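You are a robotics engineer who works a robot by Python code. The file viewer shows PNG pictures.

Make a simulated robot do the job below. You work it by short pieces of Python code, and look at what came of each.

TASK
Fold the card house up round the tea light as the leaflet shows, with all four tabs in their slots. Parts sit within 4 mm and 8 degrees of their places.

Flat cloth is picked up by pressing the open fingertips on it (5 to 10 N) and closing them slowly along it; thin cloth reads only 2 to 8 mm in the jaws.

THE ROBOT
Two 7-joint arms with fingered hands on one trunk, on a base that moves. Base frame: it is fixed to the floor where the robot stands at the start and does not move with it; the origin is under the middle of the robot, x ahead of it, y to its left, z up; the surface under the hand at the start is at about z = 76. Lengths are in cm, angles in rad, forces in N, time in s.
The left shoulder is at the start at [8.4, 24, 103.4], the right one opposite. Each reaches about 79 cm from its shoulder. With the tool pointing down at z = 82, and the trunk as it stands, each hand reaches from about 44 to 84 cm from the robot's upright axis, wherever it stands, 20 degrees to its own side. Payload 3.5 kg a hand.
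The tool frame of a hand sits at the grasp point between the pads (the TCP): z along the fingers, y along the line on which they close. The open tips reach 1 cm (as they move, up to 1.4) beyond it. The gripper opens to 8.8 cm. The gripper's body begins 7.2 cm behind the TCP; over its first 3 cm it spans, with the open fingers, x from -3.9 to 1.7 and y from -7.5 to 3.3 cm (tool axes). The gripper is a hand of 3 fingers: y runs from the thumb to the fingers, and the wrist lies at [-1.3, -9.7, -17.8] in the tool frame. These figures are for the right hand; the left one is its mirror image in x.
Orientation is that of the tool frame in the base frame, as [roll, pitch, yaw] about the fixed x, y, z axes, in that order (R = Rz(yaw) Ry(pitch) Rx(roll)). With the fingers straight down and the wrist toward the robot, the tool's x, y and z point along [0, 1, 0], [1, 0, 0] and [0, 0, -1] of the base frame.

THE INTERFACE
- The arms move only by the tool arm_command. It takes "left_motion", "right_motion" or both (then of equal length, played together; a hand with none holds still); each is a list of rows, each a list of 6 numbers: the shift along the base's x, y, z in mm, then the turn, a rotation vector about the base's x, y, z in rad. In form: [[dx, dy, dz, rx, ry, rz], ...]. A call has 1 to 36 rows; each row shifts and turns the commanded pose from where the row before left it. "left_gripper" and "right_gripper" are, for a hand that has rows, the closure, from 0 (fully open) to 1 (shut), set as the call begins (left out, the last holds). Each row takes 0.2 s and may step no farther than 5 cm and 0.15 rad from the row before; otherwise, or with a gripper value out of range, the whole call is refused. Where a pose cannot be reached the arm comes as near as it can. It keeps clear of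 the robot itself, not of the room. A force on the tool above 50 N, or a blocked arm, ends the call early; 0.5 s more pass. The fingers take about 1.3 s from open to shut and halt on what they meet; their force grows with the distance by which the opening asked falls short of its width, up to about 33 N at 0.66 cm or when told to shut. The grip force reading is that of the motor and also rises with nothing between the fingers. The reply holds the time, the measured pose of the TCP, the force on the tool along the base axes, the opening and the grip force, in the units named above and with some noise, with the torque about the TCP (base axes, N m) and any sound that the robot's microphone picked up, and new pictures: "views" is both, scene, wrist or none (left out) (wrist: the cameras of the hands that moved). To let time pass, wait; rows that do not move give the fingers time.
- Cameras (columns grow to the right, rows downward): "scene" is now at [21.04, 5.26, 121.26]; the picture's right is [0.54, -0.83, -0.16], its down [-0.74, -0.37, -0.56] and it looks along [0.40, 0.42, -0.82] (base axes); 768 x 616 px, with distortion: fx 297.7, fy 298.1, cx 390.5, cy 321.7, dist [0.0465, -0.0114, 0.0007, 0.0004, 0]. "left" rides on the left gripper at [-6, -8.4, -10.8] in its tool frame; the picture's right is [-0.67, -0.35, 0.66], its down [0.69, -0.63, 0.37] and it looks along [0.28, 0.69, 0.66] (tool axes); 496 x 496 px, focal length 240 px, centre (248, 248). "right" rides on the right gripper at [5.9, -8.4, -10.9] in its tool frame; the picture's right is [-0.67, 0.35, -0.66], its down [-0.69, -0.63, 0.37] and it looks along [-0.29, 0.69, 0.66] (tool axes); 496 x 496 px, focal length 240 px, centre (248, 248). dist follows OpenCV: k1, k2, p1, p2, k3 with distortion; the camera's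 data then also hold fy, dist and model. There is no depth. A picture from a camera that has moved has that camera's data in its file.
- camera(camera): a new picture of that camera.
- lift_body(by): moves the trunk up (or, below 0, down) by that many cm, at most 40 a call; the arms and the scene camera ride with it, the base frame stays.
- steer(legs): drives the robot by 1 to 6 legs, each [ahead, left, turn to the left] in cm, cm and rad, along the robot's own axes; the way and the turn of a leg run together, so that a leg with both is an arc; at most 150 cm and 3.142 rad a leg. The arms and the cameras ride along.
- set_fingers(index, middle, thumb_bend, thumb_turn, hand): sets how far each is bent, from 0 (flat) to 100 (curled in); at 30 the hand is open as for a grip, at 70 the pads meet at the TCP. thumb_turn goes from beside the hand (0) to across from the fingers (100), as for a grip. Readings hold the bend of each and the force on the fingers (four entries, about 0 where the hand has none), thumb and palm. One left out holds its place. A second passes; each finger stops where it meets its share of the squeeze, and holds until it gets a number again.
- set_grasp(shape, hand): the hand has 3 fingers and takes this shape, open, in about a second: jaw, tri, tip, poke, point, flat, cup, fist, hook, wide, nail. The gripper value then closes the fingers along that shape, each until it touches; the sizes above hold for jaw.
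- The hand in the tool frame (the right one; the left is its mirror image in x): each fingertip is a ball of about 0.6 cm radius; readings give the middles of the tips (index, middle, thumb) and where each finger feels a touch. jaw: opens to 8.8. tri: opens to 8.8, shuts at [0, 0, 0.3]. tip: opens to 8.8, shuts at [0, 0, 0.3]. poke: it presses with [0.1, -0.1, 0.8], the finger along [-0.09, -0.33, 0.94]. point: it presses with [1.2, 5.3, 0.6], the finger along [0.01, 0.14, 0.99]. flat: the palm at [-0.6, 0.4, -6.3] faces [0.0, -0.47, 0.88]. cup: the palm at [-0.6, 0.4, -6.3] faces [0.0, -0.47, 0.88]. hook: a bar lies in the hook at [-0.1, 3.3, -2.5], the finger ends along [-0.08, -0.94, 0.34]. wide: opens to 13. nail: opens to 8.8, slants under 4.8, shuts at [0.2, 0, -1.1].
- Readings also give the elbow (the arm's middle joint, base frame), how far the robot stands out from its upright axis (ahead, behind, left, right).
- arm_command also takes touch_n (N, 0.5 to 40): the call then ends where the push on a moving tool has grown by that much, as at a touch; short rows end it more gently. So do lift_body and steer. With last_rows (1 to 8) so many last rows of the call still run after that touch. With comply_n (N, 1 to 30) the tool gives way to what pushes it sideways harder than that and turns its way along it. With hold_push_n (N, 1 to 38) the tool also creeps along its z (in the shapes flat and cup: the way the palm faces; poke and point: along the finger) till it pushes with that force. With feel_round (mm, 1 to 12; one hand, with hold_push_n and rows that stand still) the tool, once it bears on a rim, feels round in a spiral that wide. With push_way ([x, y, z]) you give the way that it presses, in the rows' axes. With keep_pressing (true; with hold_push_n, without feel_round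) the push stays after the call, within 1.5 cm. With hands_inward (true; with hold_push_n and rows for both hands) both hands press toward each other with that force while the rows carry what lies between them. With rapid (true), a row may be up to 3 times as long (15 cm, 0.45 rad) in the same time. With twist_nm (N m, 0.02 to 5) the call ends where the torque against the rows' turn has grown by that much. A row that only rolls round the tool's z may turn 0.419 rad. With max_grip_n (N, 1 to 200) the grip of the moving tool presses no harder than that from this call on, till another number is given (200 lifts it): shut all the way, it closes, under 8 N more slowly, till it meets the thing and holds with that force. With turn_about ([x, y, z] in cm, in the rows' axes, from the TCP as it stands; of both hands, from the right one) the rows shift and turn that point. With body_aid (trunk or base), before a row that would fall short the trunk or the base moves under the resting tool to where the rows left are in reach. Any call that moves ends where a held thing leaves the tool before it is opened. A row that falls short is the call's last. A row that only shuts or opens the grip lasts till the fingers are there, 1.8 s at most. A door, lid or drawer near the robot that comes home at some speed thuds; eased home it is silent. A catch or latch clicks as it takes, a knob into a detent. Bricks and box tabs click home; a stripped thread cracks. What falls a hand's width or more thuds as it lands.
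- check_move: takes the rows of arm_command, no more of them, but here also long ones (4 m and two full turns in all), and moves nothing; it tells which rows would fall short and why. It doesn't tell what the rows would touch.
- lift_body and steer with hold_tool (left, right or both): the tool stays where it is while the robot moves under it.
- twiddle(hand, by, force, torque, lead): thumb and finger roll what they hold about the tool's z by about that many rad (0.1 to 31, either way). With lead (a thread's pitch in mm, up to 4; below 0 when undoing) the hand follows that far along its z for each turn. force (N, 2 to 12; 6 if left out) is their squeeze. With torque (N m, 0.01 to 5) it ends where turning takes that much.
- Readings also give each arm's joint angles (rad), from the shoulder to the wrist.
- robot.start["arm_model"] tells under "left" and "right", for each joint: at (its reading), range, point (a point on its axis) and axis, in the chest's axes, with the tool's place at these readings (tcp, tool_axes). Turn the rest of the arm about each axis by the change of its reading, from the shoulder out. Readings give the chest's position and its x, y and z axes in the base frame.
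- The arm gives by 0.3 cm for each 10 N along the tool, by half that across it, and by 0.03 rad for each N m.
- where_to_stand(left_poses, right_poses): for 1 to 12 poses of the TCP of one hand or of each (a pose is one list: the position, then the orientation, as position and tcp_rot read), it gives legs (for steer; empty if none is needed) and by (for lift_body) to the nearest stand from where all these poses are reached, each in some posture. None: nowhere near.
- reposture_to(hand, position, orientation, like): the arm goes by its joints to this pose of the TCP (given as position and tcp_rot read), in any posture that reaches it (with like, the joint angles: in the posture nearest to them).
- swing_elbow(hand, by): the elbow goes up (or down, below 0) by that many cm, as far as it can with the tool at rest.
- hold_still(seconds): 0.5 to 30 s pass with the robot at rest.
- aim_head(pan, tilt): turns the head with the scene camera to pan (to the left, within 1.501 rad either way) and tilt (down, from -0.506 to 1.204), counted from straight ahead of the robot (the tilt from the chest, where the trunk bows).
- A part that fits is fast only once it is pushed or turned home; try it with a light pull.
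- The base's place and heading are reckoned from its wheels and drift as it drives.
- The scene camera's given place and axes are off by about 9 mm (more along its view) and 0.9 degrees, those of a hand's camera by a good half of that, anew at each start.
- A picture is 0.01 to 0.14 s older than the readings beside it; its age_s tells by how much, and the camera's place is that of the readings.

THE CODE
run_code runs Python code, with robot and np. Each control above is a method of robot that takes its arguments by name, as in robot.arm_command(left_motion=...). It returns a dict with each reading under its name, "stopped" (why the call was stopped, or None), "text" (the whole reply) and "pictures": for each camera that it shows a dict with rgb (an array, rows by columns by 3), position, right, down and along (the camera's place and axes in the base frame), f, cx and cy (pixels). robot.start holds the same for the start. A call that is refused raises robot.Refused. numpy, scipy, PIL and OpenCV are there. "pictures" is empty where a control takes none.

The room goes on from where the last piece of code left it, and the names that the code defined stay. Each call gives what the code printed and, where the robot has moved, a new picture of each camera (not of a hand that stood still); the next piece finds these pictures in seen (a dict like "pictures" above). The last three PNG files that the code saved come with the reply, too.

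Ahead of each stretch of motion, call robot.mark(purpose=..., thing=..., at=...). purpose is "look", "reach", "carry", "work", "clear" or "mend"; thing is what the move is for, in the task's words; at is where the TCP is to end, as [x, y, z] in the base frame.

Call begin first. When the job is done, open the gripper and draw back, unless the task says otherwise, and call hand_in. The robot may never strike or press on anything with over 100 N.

Request:
begin()

```text
The code runs in /workdir/runs/start0.
t: 0.0
left_position: [33.57, 44.89, 103.66]
left_tcp_rot: [3.141, 0.0, 1.57]
left_wrist_force: [-0.4, 0.3, 0.0]
left_torque: [0.0, 0.01, 0.0]
left_opening: 8.76
left_grasp_force: 0.1
left_shape: jaw
left_bend: [30.0, 30.0, 30.0, 97.0]
left_finger forces: [0.0, 0.0, 0.0, 0.0, 0.1, 0.1]
left_fingertips: [[-0.57, 4.89, 0.28], [0.86, 5.01, 0.27], [0.05, -5.02, 0.11]]
left_joint angles: [-0.546, 1.375, 1.546, 2.175, 2.379, -1.953, 0.997]
left_elbow: [2.1, 53.64, 103.94]
right_position: [45.48, -31.59, 97.81]
right_tcp_rot: [-3.14, 0.0, 1.571]
right_wrist_force: [0.1, 0.6, 0.8]
right_torque: [0.0, 0.02, 0.02]
right_opening: 8.74
right_grasp_force: 0.0
right_shape: jaw
right_bend: [30.0, 30.0, 30.0, 97.0]
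right_finger forces: [0.0, 0.0, 0.0, 0.0, 0.0, 0.1]
right_fingertips: [[0.48, 4.89, 0.19], [-0.86, 5.0, 0.25], [0.0, -4.98, 0.03]]
right_joint angles: [1.223, 1.993, -0.627, 2.328, -1.955, 1.319, -2.594]
right_elbow: [13.81, -51.48, 114.92]
trunk travel left (down, up): [-12.5, 33.0]
robot x, y, heading: [0.16, -0.05, -0.003]
stands out: [51.9, 23.8, 60.1, 59.1]
chest position: [5.78, 0.02, 103.83]
chest axes: [[0.9589, -0.0001, -0.2837], [0.0, 1.0, -0.0003], [0.2837, 0.0003, 0.9589]]
head pan, tilt: [0.593, 0.731]
at 0 s; pictures: scene, right, left
```

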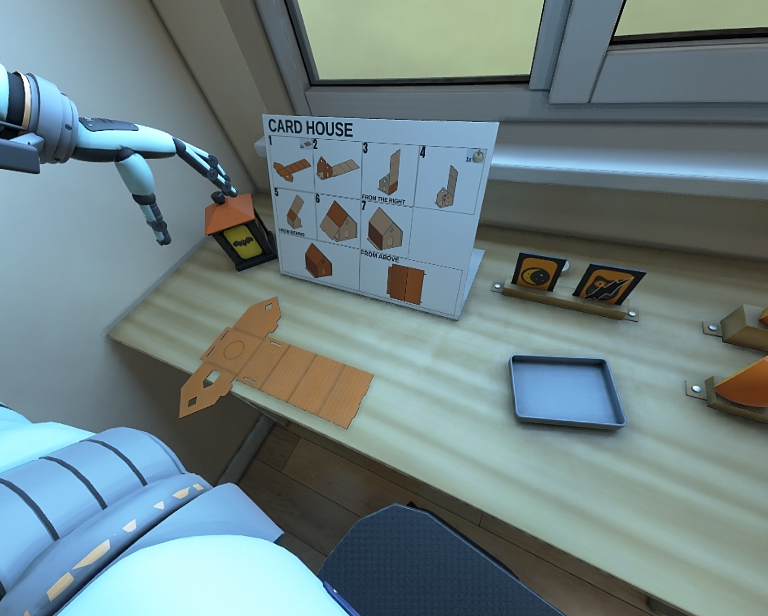

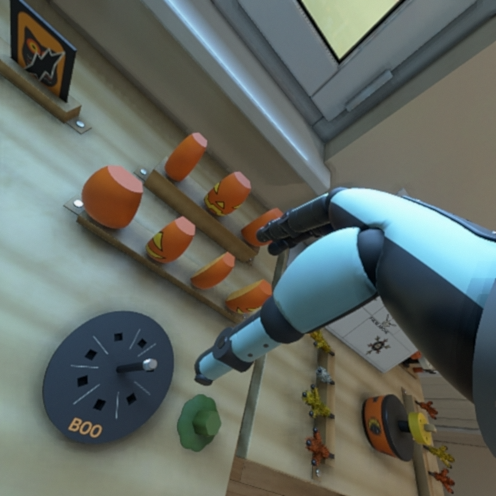

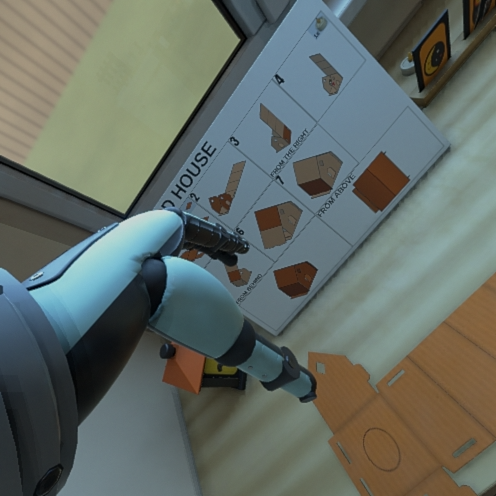

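```python
import cv2, numpy as np
from PIL import Image
print(robot.start.keys())
P=robot.start['pictures']
for k,v in P.items():
    print(k,{kk:(vv if kk!='rgb' else vv.shape) for kk,vv in v.items()})
def crop(img,box,s,name):
    x0,y0,x1,y1=box
    c=cv2.resize(np.ascontiguousarray(img[y0:y1,x0:x1]),None,fx=s,fy=s,interpolation=cv2.INTER_CUBIC)
    Image.fromarray(c).save(name)
crop(P['scene']['rgb'],(250,105,510,325),5,'a.png')
crop(P['scene']['rgb'],(165,280,395,440),5,'b.png')
crop(P['left']['rgb'],(150,0,470,340),4,'c.png')
print(robot.start['arm_model'])
```

```text
dict_keys(['stopped', 'text', 't', 'left_position', 'left_tcp_rot', 'left_wrist_force', 'left_torque', 'left_opening', 'left_grasp_force', 'left_shape', 'left_bend', 'left_finger forces', 'left_fingertips', 'left_joint angles', 'left_elbow', 'right_position', 'right_tcp_rot', 'right_wrist_force', 'right_torque', 'right_opening', 'right_grasp_force', 'right_shape', 'right_bend', 'right_finger forces', 'right_fingertips', 'right_joint angles', 'right_elbow', 'trunk travel left (down, up)', 'robot x, y, heading', 'stands out', 'chest position', 'chest axes', 'head pan, tilt', 'pictures', 'arm_model'])
scene {'position': array([ 21.04,   5.26, 121.26]), 'right': array([ 0.5366, -0.8288, -0.1585]), 'down': array([-0.7416, -0.3737, -0.5571]), 'along': array([ 0.4025,  0.4165, -0.8152]), 'f': 297.7, 'cx': 390.5, 'cy': 321.7, 'fy': 298.1, 'dist': array([ 0.0465, -0.0114,  0.0007,  0.0004,  0.    ]), 'model': 'radial', 'age_s': 0.036, 'rgb': (616, 768, 3)}
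right {'position': array([ 37.1 , -25.71, 108.8 ]), 'right': array([ 0.3501, -0.6694,  0.6552]), 'down': array([-0.6276, -0.6869, -0.3664]), 'along': array([ 0.6954, -0.2829, -0.6606]), 'f': 239.8, 'cx': 248.0, 'cy': 248.0, 'age_s': 0.021, 'rgb': (496, 496, 3)}
left {'position': array([ 24.99,  38.92, 114.33]), 'right': array([-0.35  , -0.6685, -0.6561]), 'down': array([-0.6289,  0.6868, -0.3644]), 'along': array([ 0.6943,  0.2851, -0.6608]), 'f': 239.8, 'cx': 248.0, 'cy': 248.0, 'age_s': 0.044, 'rgb': (496, 496, 3)}
{'left': {'at': [-0.54611, 1.37619, 1.54706, 2.17451, 2.37819, -1.9539, 0.99641], 'range': [[-1.15192, 2.96706], [-0.40143, 2.56563], [-2.56563, 2.56563], [0.03491, 2.51327], [-2.86234, 2.86234], [-2.86234, 2.86234], [-3.00197, 3.00197]], 'point': [[3.72, 17.27, 0.07], [2.69, 23.92, 0.35], [0.46, 32.6, -0.81], [-3.36, 53.53, -1.05], [1.69, 52.97, 7.09], [12.02, 46.13, 22.07], [16.44, 46.13, 18.8]], 'axis': [[0.0008, -0.9552, -0.2958], [0.8557, 0.1537, -0.4941], [0.2464, -0.9607, 0.1278], [0.8447, 0.1482, -0.5144], [-0.5311, 0.3522, -0.7706], [-0.8342, -0.4698, -0.2889], [-0.8048, -0.0005, 0.5935]], 'slides': [False, False, False, False, False, False, False], 'tcp': [26.38, 44.87, 7.79], 'tool_axes': [[0.0003, 1.0, 0.0013], [0.9584, -0.0007, 0.2856], [0.2856, 0.0012, -0.9584]]}, 'right': {'at': [1.22417, 1.99299, -0.62692, 2.32757, -1.95547, 1.3186, -2.59408], 'range': [[-1.15192, 2.96706], [-0.40143, 2.56563], [-2.56563, 2.56563], [0.03491, 2.51327], [-2.86234, 2.86234], [-2.86234, 2.86234], [-3.00197, 3.00197]], 'point': [[3.72, -17.34, 0.06], [5.6, -23.69, 1.32], [4.55, -32.14, 4.32], [4.5, -51.59, 12.95], [12.07, -46.83, 16.41], [25.22, -32.95, 19.91], [29.64, -32.95, 16.65]], 'axis': [[-0.0006, -0.9554, 0.2952], [-0.3376, -0.2777, -0.8994], [-0.1153, -0.9361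, 0.3323], [-0.5585, 0.3377, 0.7576], [0.6764, 0.7142, 0.1803], [0.1344, 0.7395, -0.6595], [0.8045, 0.0003, -0.594]], 'slides': [False, False, False, False, False, False, False], 'tcp': [39.57, -31.67, 5.63], 'tool_axes': [[-0.0002, 1.0, 0.0003], [0.9585, 0.0001, 0.285], [0.285, 0.0003, -0.9585]]}}
at 0 s; pictures: a.png, b.png, c.png
```

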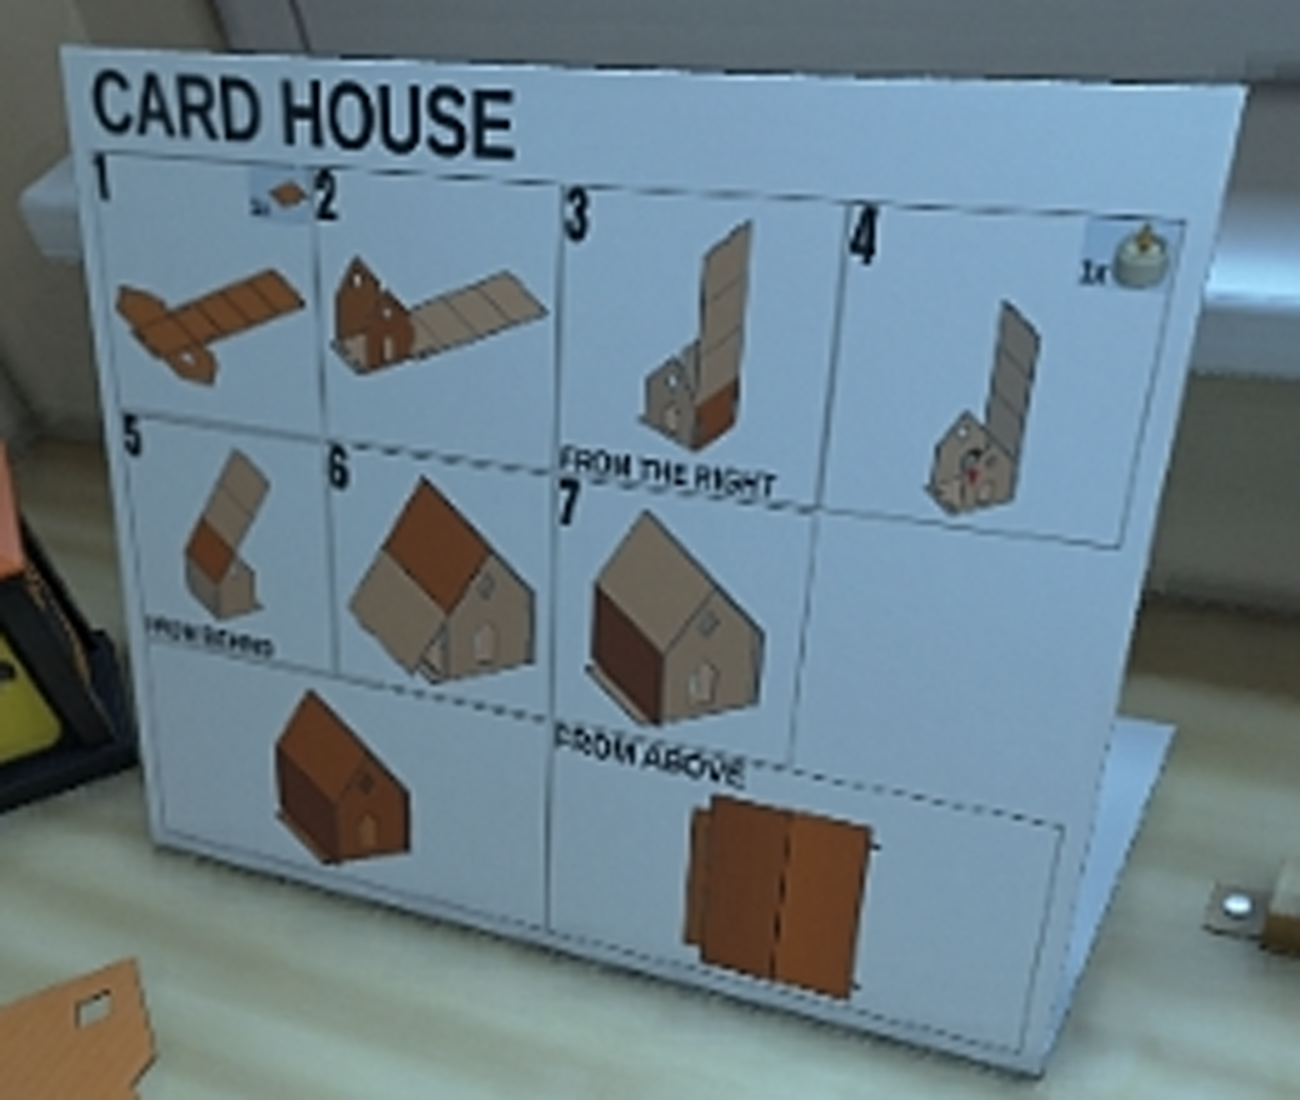

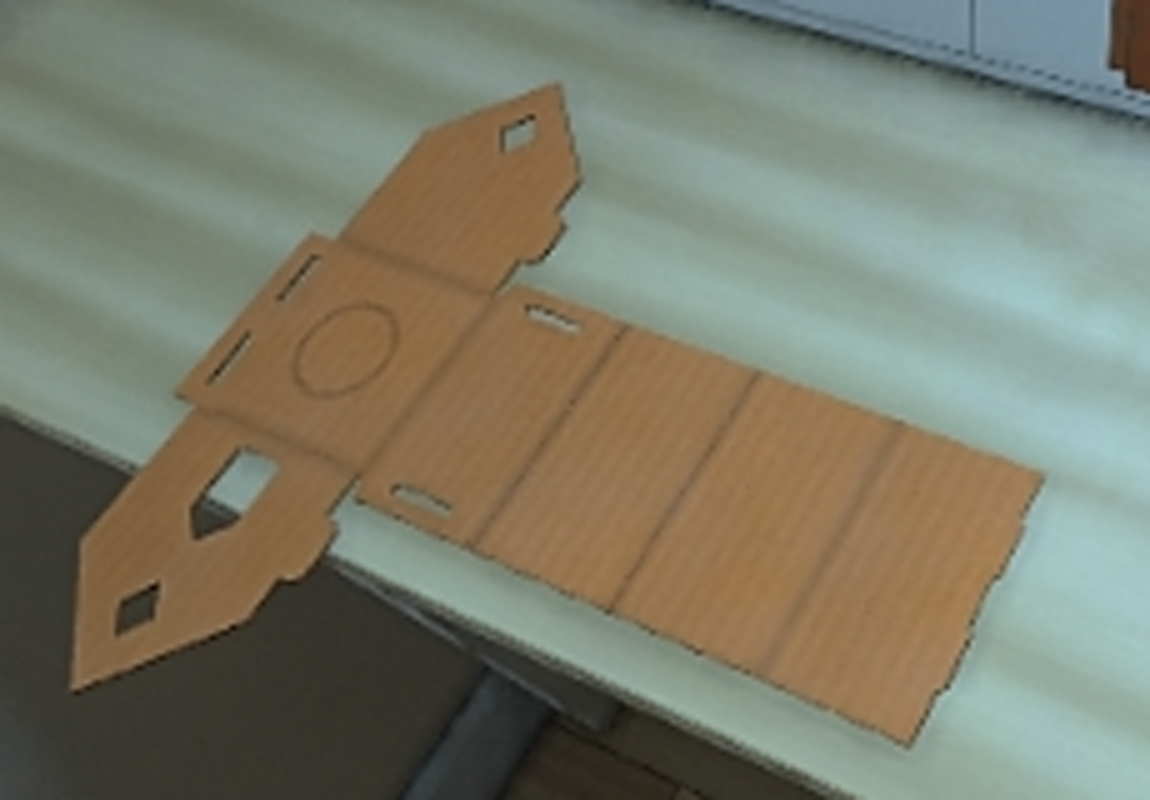

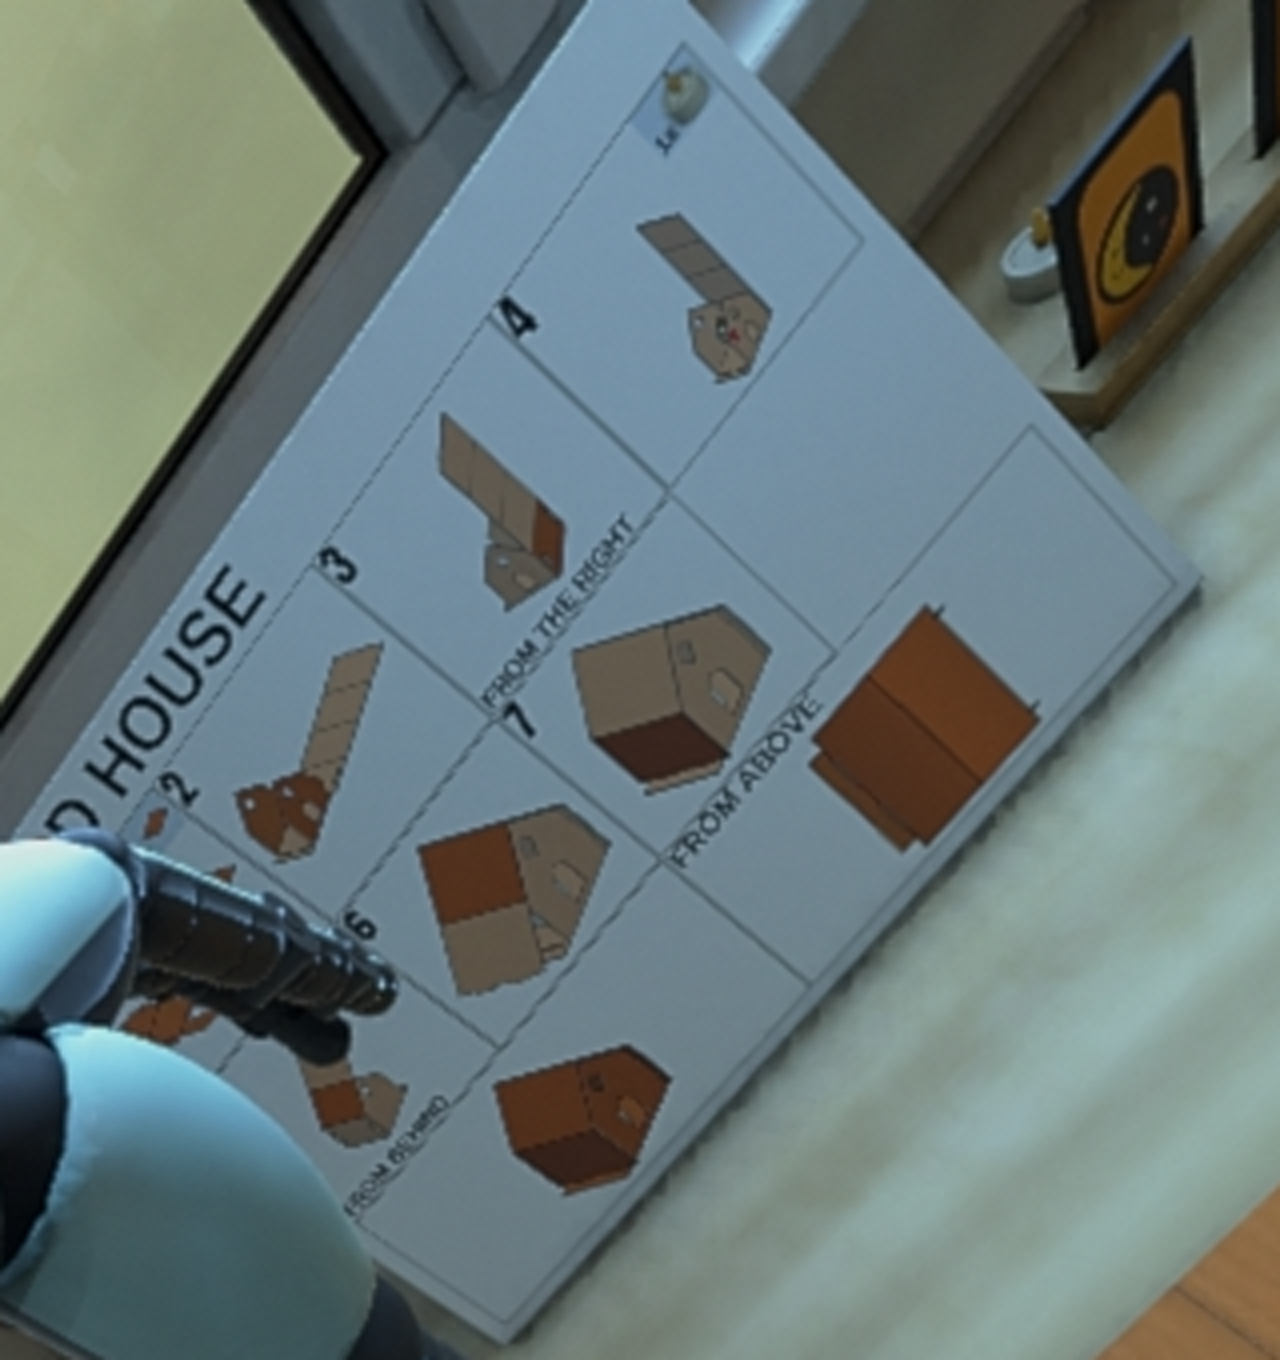

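```python
def ray(c,u,v):
    f=c['f'];fy=c.get('fy',f)
    if 'dist' in c and c['dist'] is not None:
        K=np.array([[f,0,c['cx']],[0,fy,c['cy']],[0,0,1.]])
        p=cv2.undistortPoints(np.array([[[u,v]]],float),K,np.array(c['dist'],float))[0,0]
    else: p=np.array([(u-c['cx'])/f,(v-c['cy'])/fy])
    d=p[0]*np.array(c['right'])+p[1]*np.array(c['down'])+np.array(c['along'])
    return d/np.linalg.norm(d)
def onz(c,u,v,z):
    d=ray(c,u,v);o=np.array(c['position']);return o+d*(z-o[2])/d[2]
def proj(c,X):
    X=np.asarray(X,float);d=X-np.array(c['position'])
    x=d@np.array(c['right']);y=d@np.array(c['down']);z=d@np.array(c['along'])
    x=x/z;y=y/z
    if 'dist' in c and c['dist'] is not None:
        k1,k2,p1,p2,k3=c['dist'];r2=x*x+y*y;g=1+k1*r2+k2*r2**2+k3*r2**3
        x,y=x*g+2*p1*x*y+p2*(r2+2*x*x),y*g+p1*(r2+2*y*y)+2*p2*x*y
    return np.stack([c['f']*x+c['cx'],c.get('fy',c['f'])*y+c['cy']],-1)
def tri(obs):
    A=np.zeros((3,3));b=np.zeros(3)
    for c,u,v in obs:
        d=ray(c,u,v);M=np.eye(3)-np.outer(d,d);A+=M;b+=M@np.array(c['position'])
    X=np.linalg.solve(A,b)
    return X,[np.round(proj(c,X)-[u,v],1) for c,u,v in obs]
def topview(c,xr,yr,z,s,name=None,grid=5,img=None):
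    xs=np.arange(xr[1],xr[0],-1/s);ys=np.arange(yr[1],yr[0],-1/s)
    Y,X=np.meshgrid(ys,xs);W=np.stack([X,Y,np.full_like(X,z)],-1)
    uv=proj(c,W).astype(np.float32)
    o=cv2.remap(c['rgb'] if img is None else img,uv[...,0],uv[...,1],cv2.INTER_CUBIC)
    if grid:
        o=o.copy()
        for x in np.arange(np.ceil(xr[0]/grid)*grid,xr[1],grid):
            r=int(round((xr[1]-x)*s));cv2.line(o,(0,r),(12,r),(255,255,0),1);cv2.putText(o,'%g'%x,(14,r+4),0,0.45,(255,255,0),1)
            for y in np.arange(np.ceil(yr[0]/grid)*grid,yr[1],grid):
                cc=int(round((yr[1]-y)*s));cv2.drawMarker(o,(cc,r),(0,0,255),0,7,1)
        for y in np.arange(np.ceil(yr[0]/grid)*grid,yr[1],grid):
            cc=int(round((yr[1]-y)*s));cv2.line(o,(cc,0),(cc,12),(255,255,0),1);cv2.putText(o,'%g'%y,(cc-8,26),0,0.45,(255,255,0),1)
    if name: Image.fromarray(o).save(name)
    return o
def avg(cam,n=6):
    ps=[robot.camera(camera=cam)['pictures'][cam] for i in range(n)]
    c=dict(ps[-1]);c['rgb']=np.mean([p['rgb'].astype(float) for p in ps],0).round().astype(np.uint8)
    return c
S0=avg('scene');L0=avg('left');R0=avg('right')
topview(S0,(5,75),(-30,70),76,13,'a.png')
topview(L0,(15,55),(15,60),76,25,'b.png')
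crop(S0['rgb'],(480,225,660,335),6,'c.png')
```

```text
at 0 s; pictures: a.png, b.png, c.png
```

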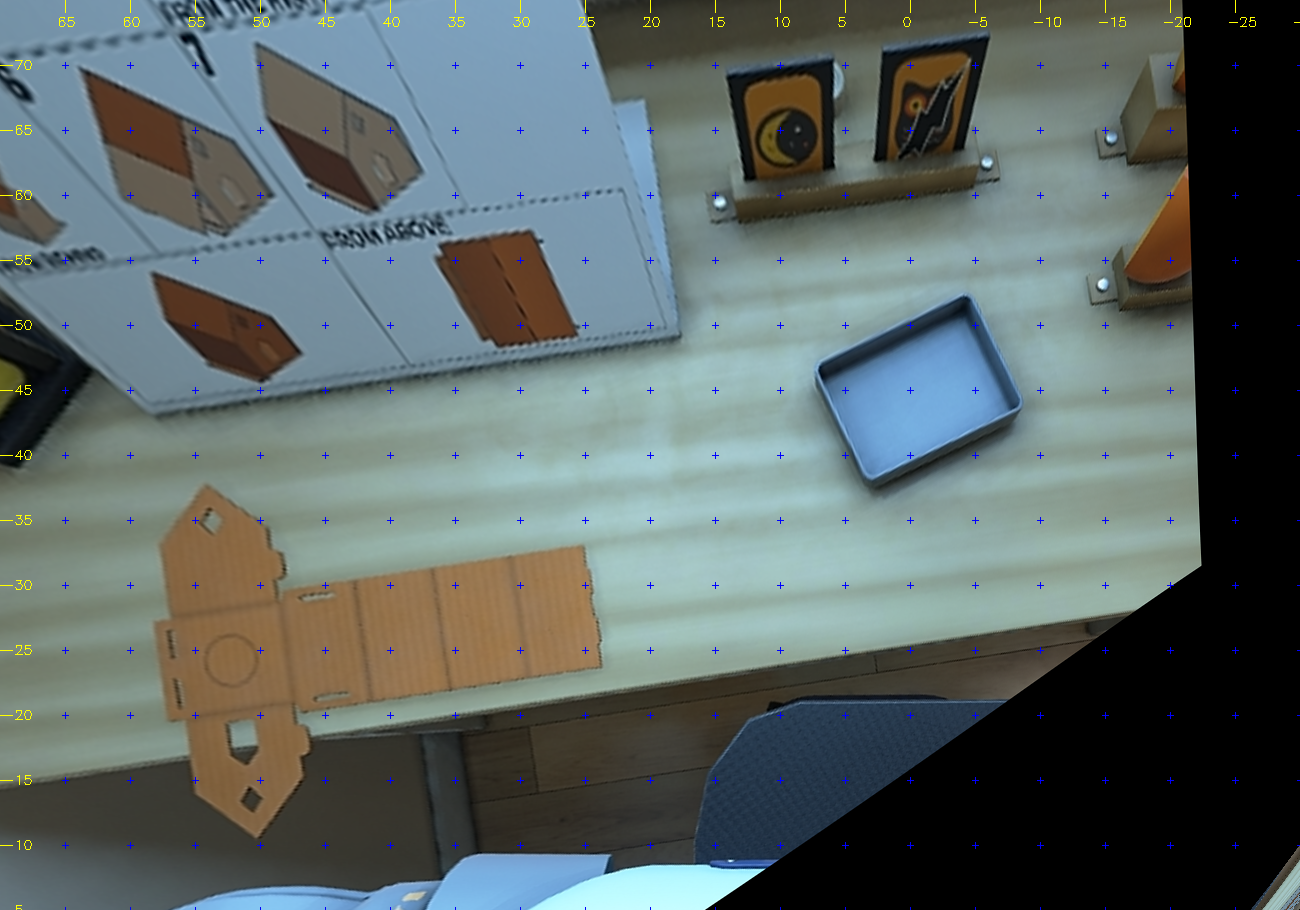

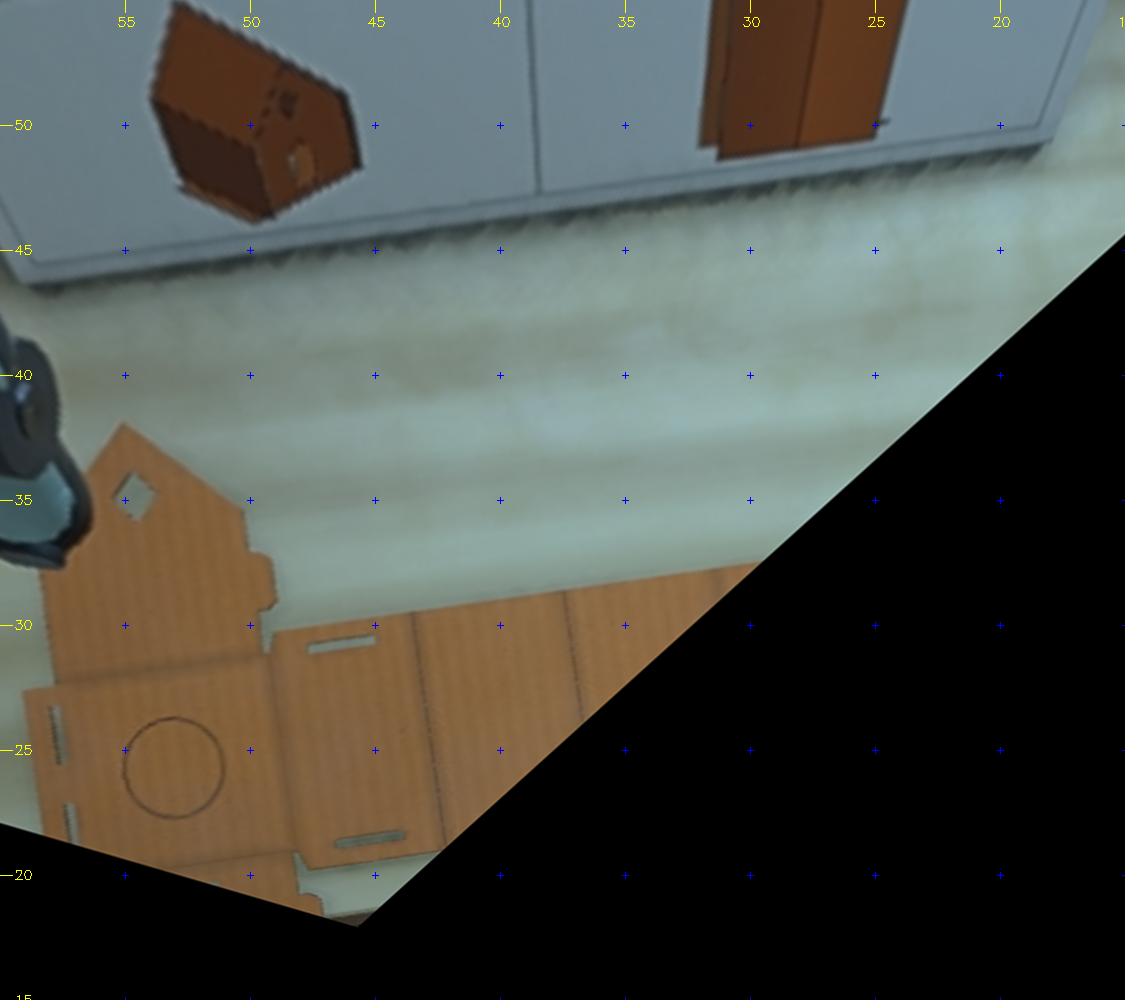

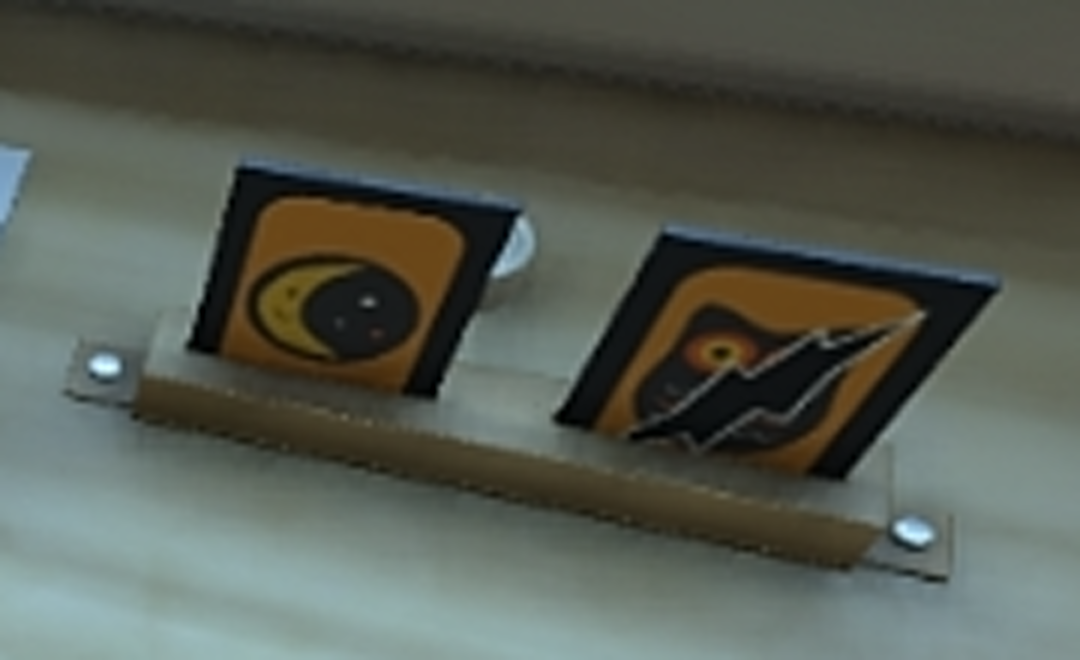

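```python
topview(S0,(0,75),(20,110),76,12,'a.png')
crop(L0['rgb'],(296,330,496,496),6,'b.png')
crop(L0['rgb'],(376,0,496,120),8,'c.png')
print('corner',onz(S0,107,335,76),onz(S0,205,240,76))
print('tea',tri([(S0,565,265),(L0,409,65)]))
```

```text
corner [12.86404054 81.50056397 76.        ] [42.86024793 86.93636641 76.        ]
tea (array([70.3528933 ,  5.74341231, 74.67532532]), [array([-0.2,  0.4]), array([-0.3, -0.2])])
at 0 s; pictures: a.png, b.png, c.png
```

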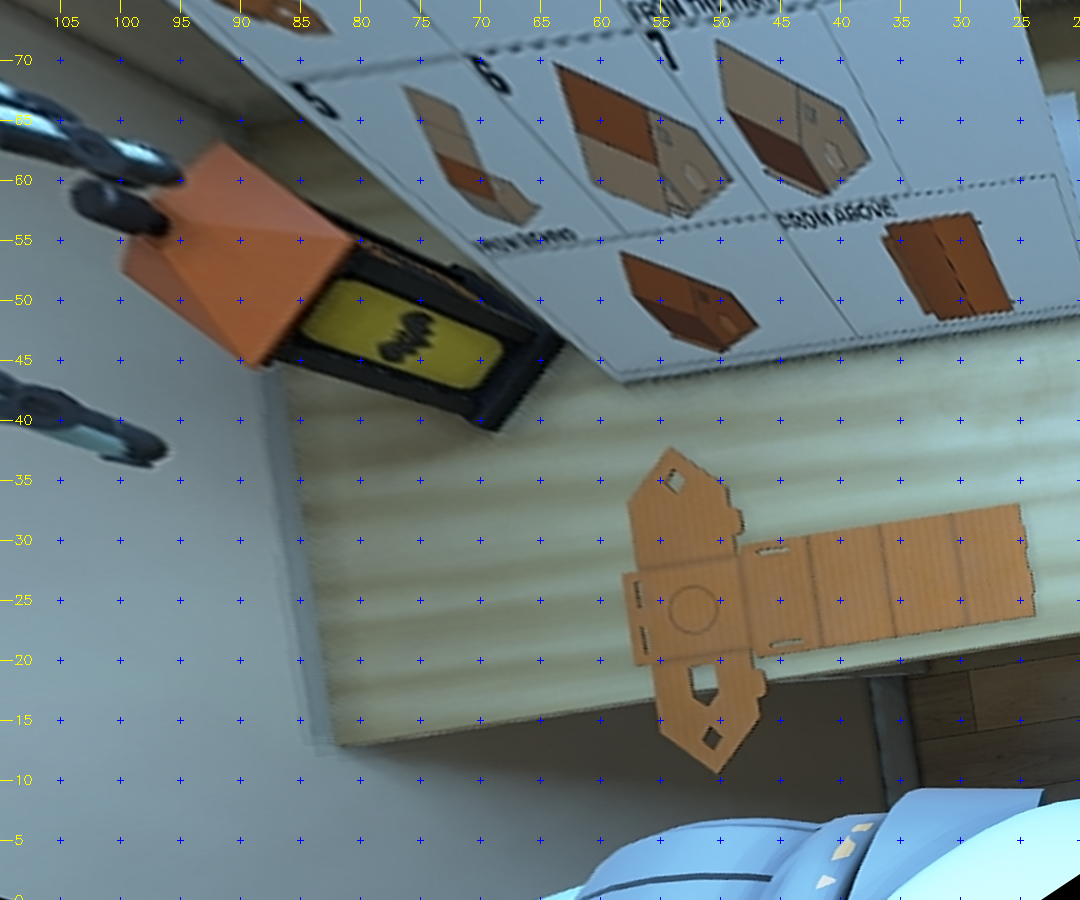

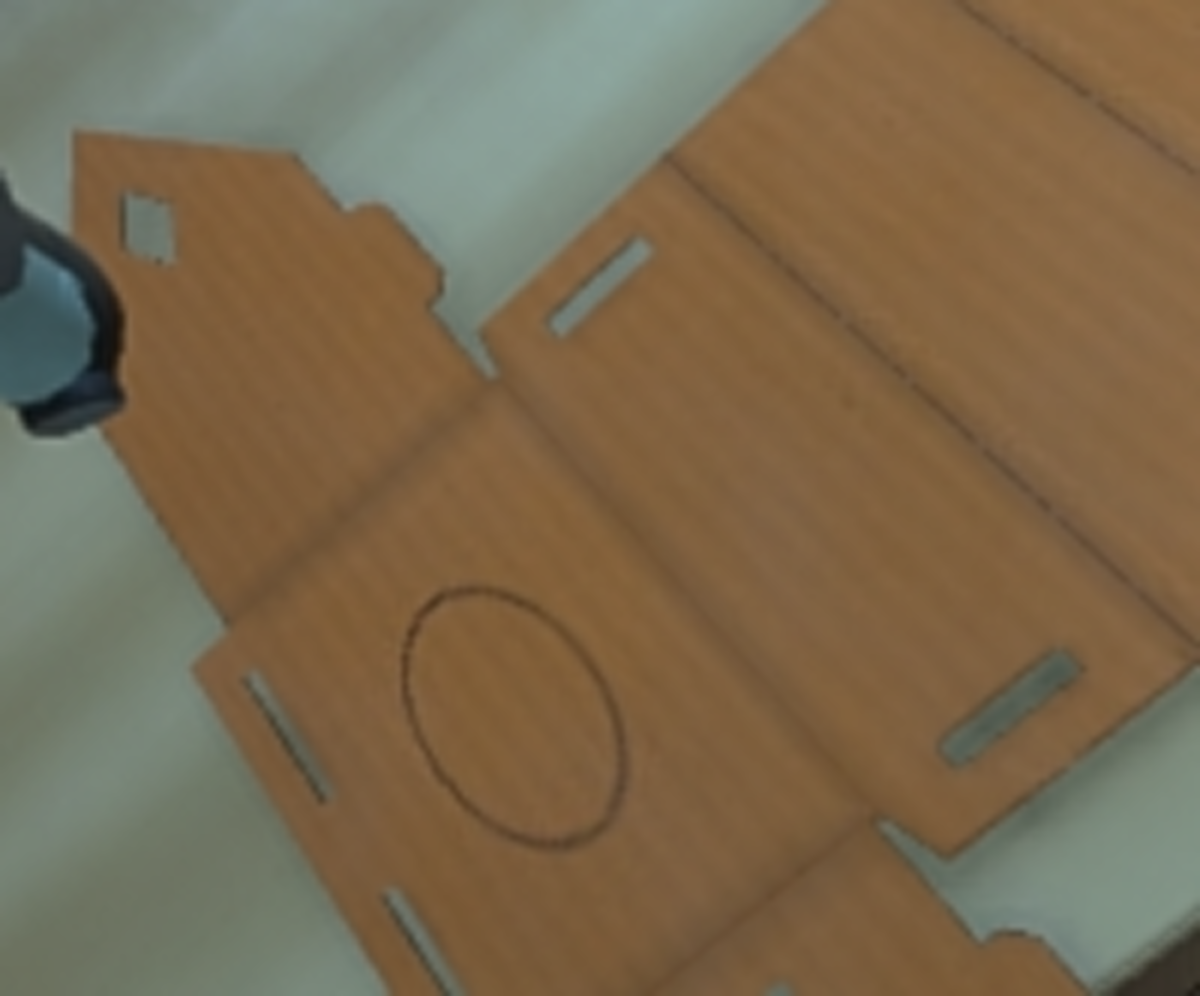

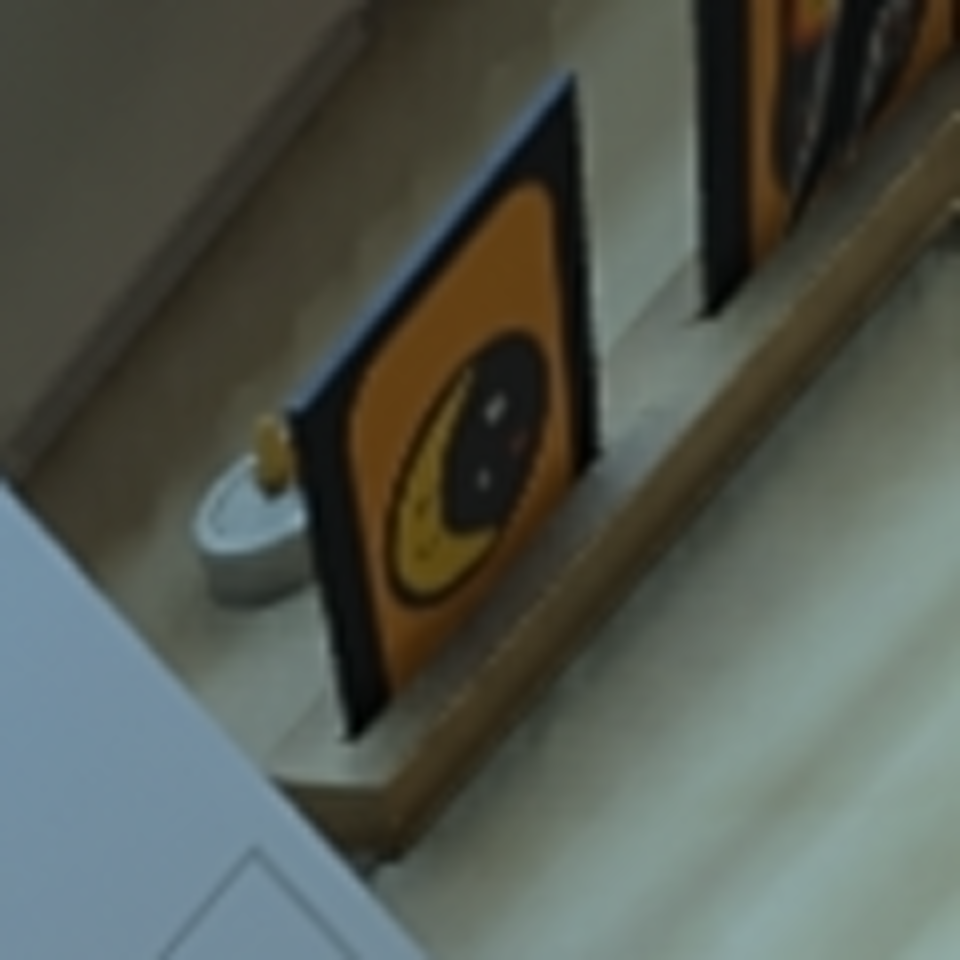

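```python
crop(S0['rgb'],(170,285,300,425),9,'a.png')
crop(S0['rgb'],(250,330,390,440),9,'b.png')
crop(L0['rgb'],(396,290,496,496),6,'c.png')
```

```text
at 0 s; pictures: a.png, b.png, c.png
```

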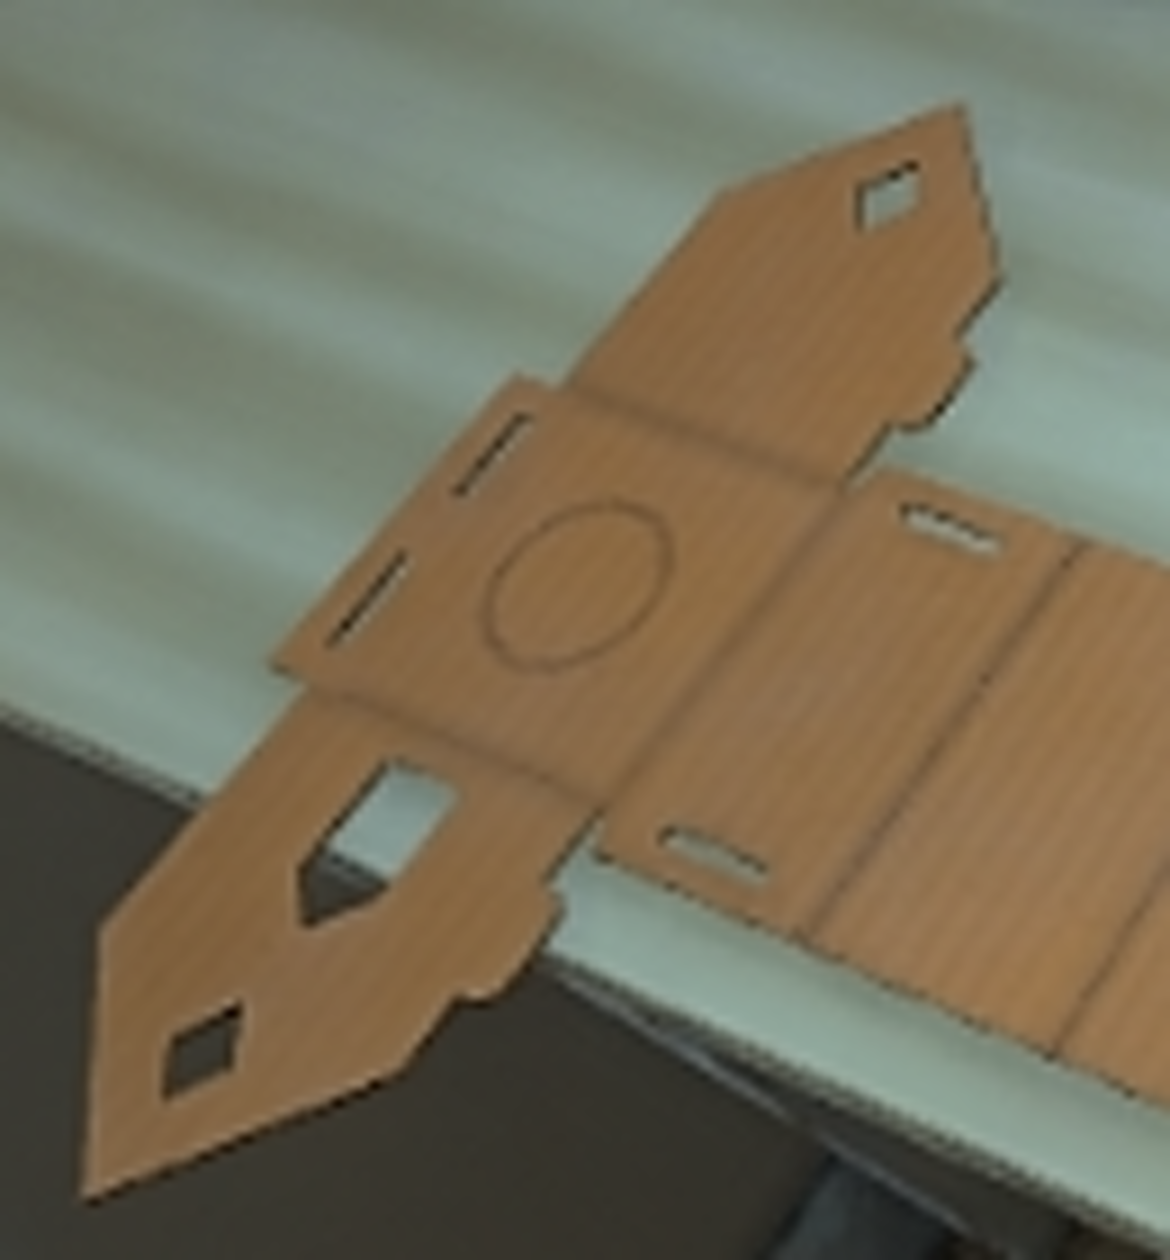

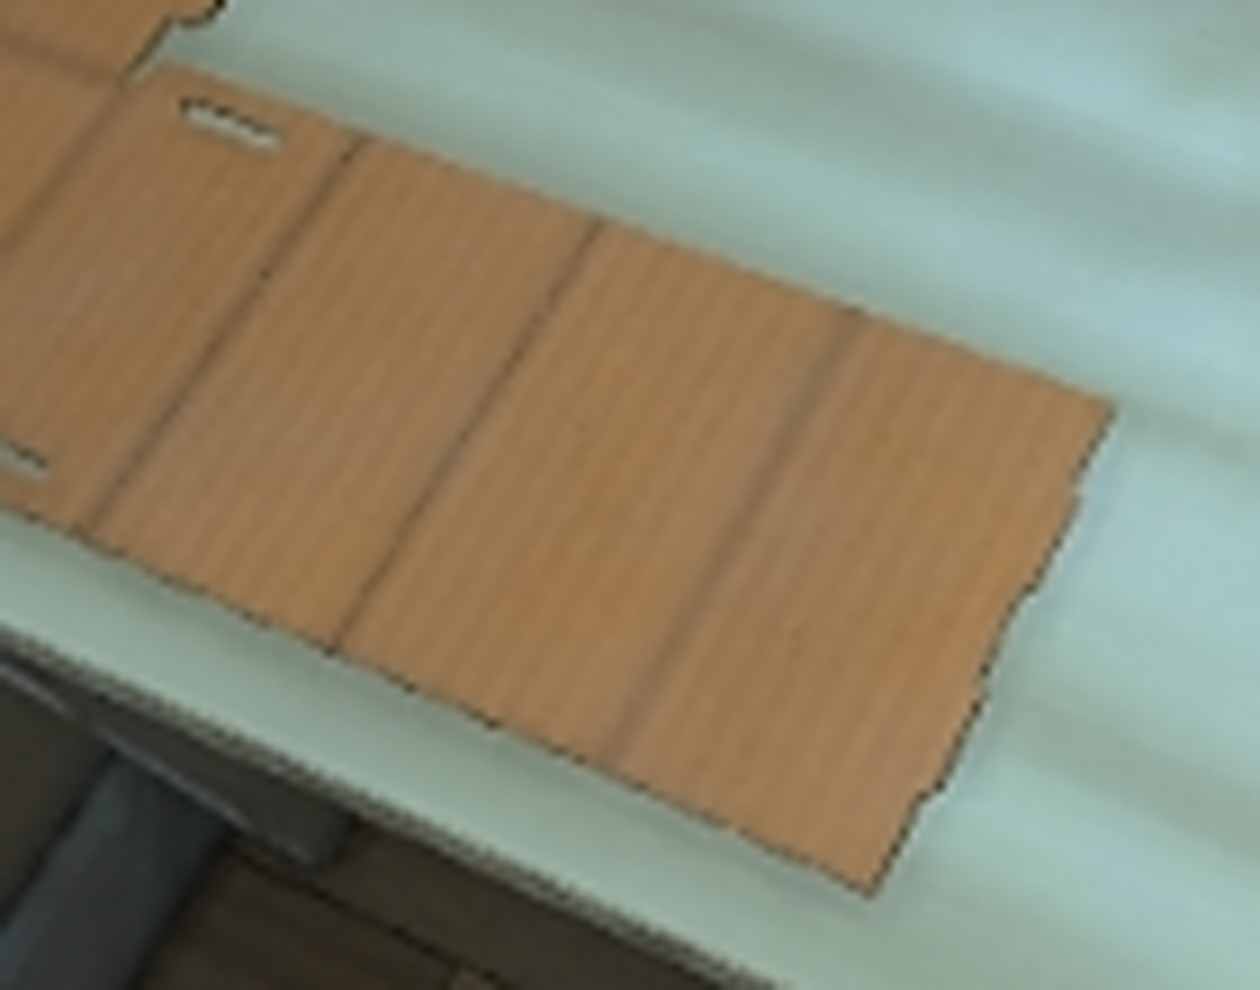

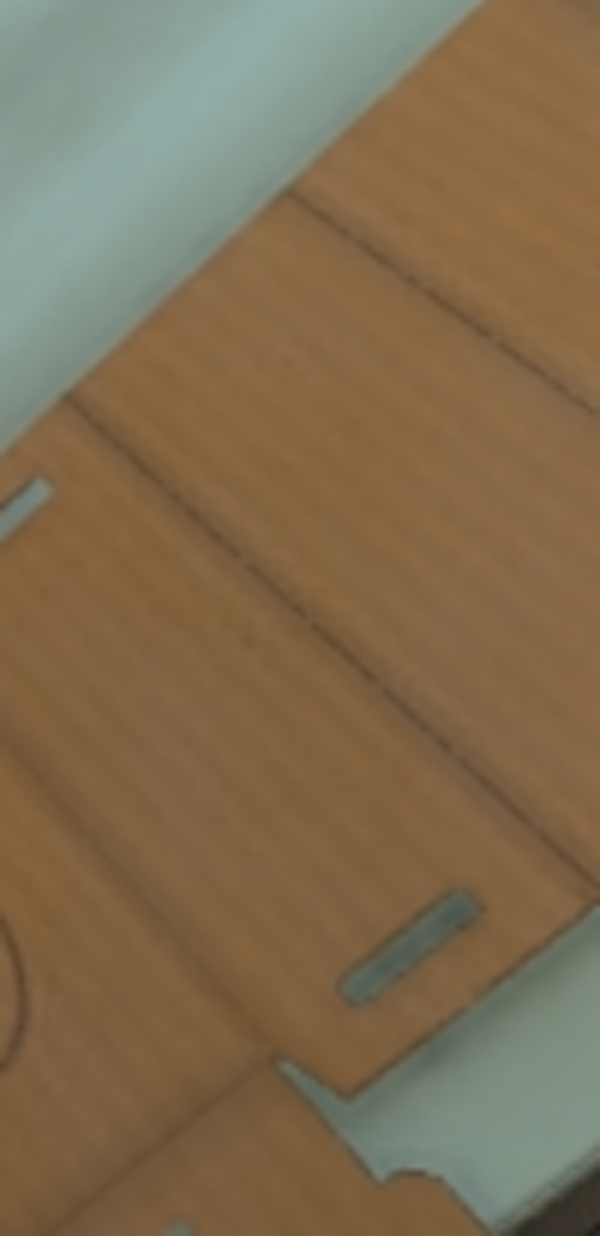

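```python
def up(box,s,x,y): return (box[0]+(x+0.5)/s-0.5, box[1]+(y+0.5)/s-0.5)
A=lambda x,y:up((170,285),9,x,y); B=lambda x,y:up((250,330),9,x,y)
Lb=lambda x,y:up((296,330),6,x,y); Lc=lambda x,y:up((396,290),6,x,y)
pairs={'peakB':(A(962,100),Lb(75,130)),'eaveB':(A(1002,275),Lb(297,155)),'flFarL':(A(520,372),Lb(192,668)),'flFarG':(A(565,385),Lb(228,625)),
'circ':(A(578,585),Lb(515,718)),'wFar0':(A(885,465),Lb(480,328)),'wFar1':(A(1085,540),Lb(667,155)),'wNear0':(A(592,850),Lb(947,860)),'wNear1':(A(803,938),Lb(1198,658)),
'r1Far':(B(600,215),Lc(287,190)),'slotF':(A(950,528),Lb(600,287)),'slotN':(A(713,850),Lb(1012,708)),'win':(A(887,195),Lb(148,228)),'notchF':(A(848,482),Lb(495,382)),'notchN':(A(602,808),Lb(873,817))}
for k,(s,l) in pairs.items():
    X,r=tri([(S0,*s),(L0,*l)]);print(k,X.round(2),r, onz(S0,*s,76).round(2)[:2],onz(L0,*l,76).round(2)[:2])
for k,s in {'peakF':A(85,1200),'eaveFL':A(100,930),'eaveFR':A(400,1073),'eaveBL':A(722,192),'flNearL':A(270,662),'flNearG':A(313,682),'r1Near':B(332,652),'r2Far':B(860,312),'r2Near':B(603,768),'endFar':B(1117,403),'endNear':B(873,897)}.items():
    print(k,onz(S0,*s,76).round(2))
```

```text
peakB [38.4  55.54 74.83] [array([ 0.2, -0.4]), array([0.3, 0.5])] [37.87 54.24] [38.1  55.05]
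eaveB [34.84 50.57 74.9 ] [array([-0.1,  0.2]), array([-0.2, -0.3])] [34.55 49.51] [34.52 50.25]
flFarL [27.47 59.85 74.49] [array([-0.1,  0.1]), array([-0.1, -0.2])] [27.29 58.09] [27.35 59.06]
flFarG [27.77 58.49 74.5 ] [array([ 0., -0.]), array([-0., -0.])] [27.56 56.78] [27.67 57.76]
circ [24.22 53.42 74.85] [array([-0.3,  0.2]), array([-0.3, -0.7])] [24.21 52.21] [24.18 53.01]
wFar0 [29.86 49.29 74.85] [array([ 0.1, -0.1]), array([0.1, 0.2])] [29.62 48.2 ] [29.74 48.99]
wFar1 [30.63 43.62 74.93] [array([ 0.1, -0.1]), array([0.1, 0.2])] [30.38 42.74] [30.5  43.49]
wNear0 [20.16 47.87 74.98] [array([-0.4,  0.3]), array([-0.7, -1.1])] [20.27 46.91] [20.2  47.66]
wNear1 [21.05 42.37 74.94] [array([-0.6,  0.5]), array([-1.1, -1.5])] [21.17 41.5 ] [21.03 42.3 ]
r1Far [31.51 37.42 75.2 ] [array([-0.1,  0.1]), array([-0.2, -0.2])] [31.36 36.86] [31.35 37.46]
slotF [29.34 46.53 75.03] [array([-0.,  0.]), array([-0.1, -0.1])] [29.18 45.67] [29.23 46.35]
slotN [21.44 45.28 75.25] [array([-0.4,  0.3]), array([-0.7, -1. ])] [21.52 44.61] [21.42 45.17]
win [35.38 55.12 74.79] [array([ 0.2, -0.3]), array([0.2, 0.4])] [34.95 53.81] [35.13 54.62]
notchF [29.01 49.7  74.9 ] [array([-0.3,  0.3]), array([-0.4, -0.7])] [28.91 48.64] [28.82 49.4 ]
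notchN [20.93 48.53 74.88] [array([-0.3,  0.2]), array([-0.4, -0.7])] [20.98 47.47] [20.99 48.26]
peakF [10.56 50.21 76.  ]
eaveFL [13.97 54.95 76.  ]
eaveFR [15.29 46.65 76.  ]
eaveBL [33.14 57.7  76.  ]
flNearL [19.6  57.04 76.  ]
flNearG [19.77 55.72 76.  ]
r1Near [21.96 35.34 76.  ]
r2Far [32.24 30.71 76.  ]
r2Near [22.95 29.35 76.  ]
endFar [33.13 25.15 76.  ]
endNear [23.7  23.71 76.  ]
at 0 s; pictures: none, as the robot has not moved
```

```python
Cc=lambda x,y:up((480,225),6,x,y); Ld=lambda x,y:up((376,0),8,x,y)
th0=np.radians(8.7)
def ab(X): return np.array([X[0]*np.cos(th0)+X[1]*np.sin(th0),-X[0]*np.sin(th0)+X[1]*np.cos(th0),X[2]]).round(1)
for k,o in {'moonTL':[(S0,*Cc(240,162)),(L0,*Ld(288,408))],'moonTR':[(S0,*Cc(522,205)),(L0,*Ld(572,72))],'moonBL':[(S0,*Cc(187,350)),(L0,*Ld(348,742))],'moonBR':[(S0,*Cc(438,398)),(L0,*Ld(600,458))],
  'leafBR':[(S0,458,320),(L0,450,146)],'leafBL':[(S0,281,274),(L0,277,335)],'leafTR':[(S0,499,122),(L0,313,-8)],'n4':[(S0,422.5,152),(L0,279.5,79.5)]}.items():
    X,r=tri(o);print(k,X.round(1),ab(X),r)
for z in (77,77.5,78):
    print(z,onz(L0,*Ld(272,490),z).round(1),onz(S0,*Cc(535,245),z).round(1))
crop(R0['rgb'],(0,0,330,260),4,'a.png')
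crop(S0['rgb'],(0,40,260,280),5,'b.png')
crop(S0['rgb'],(440,60,768,340),4,'c.png')
```

```text
moonTL [59.9 12.4 85.1] [61.1  3.2 85.1] [array([ 0.3, -1. ]), array([0.8, 0.7])]
moonTR [60.7  5.8 85.2] [60.9 -3.4 85.2] [array([ 0. , -0.1]), array([0.1, 0.1])]
moonBL [60.2 12.5 77.3] [61.4  3.3 77.3] [array([ 0.3, -0.9]), array([0.8, 0.6])]
moonBR [61.1  5.8 77.2] [61.2 -3.6 77.2] [array([ 0. , -0.1]), array([0. , 0.1])]
leafBR [49.7 17.8 75.2] [51.8 10.1 75.2] [array([-0.1,  0.2]), array([-0.2, -0.1])]
leafBL [43.8 59.3 75. ] [52.3 52.  75. ] [array([ 0.5, -1.1]), array([0.9, 1.2])]
leafTR [ 63.8  19.8 100.9] [ 66.1   9.9 100.9] [array([-0.4,  2.7]), array([-1.7, -1.8])]
n4 [60.6 29.6 98.1] [64.4 20.  98.1] [array([ 0. , -1.6]), array([1.2, 1. ])]
77 [68.3  6.9 77. ] [68.1  5.1 77. ]
77.5 [67.7  7.4 77.5] [67.6  5.1 77.5]
78 [67.1  7.8 78. ] [67.1  5.1 78. ]
at 0 s; pictures: a.png, b.png, c.png
```

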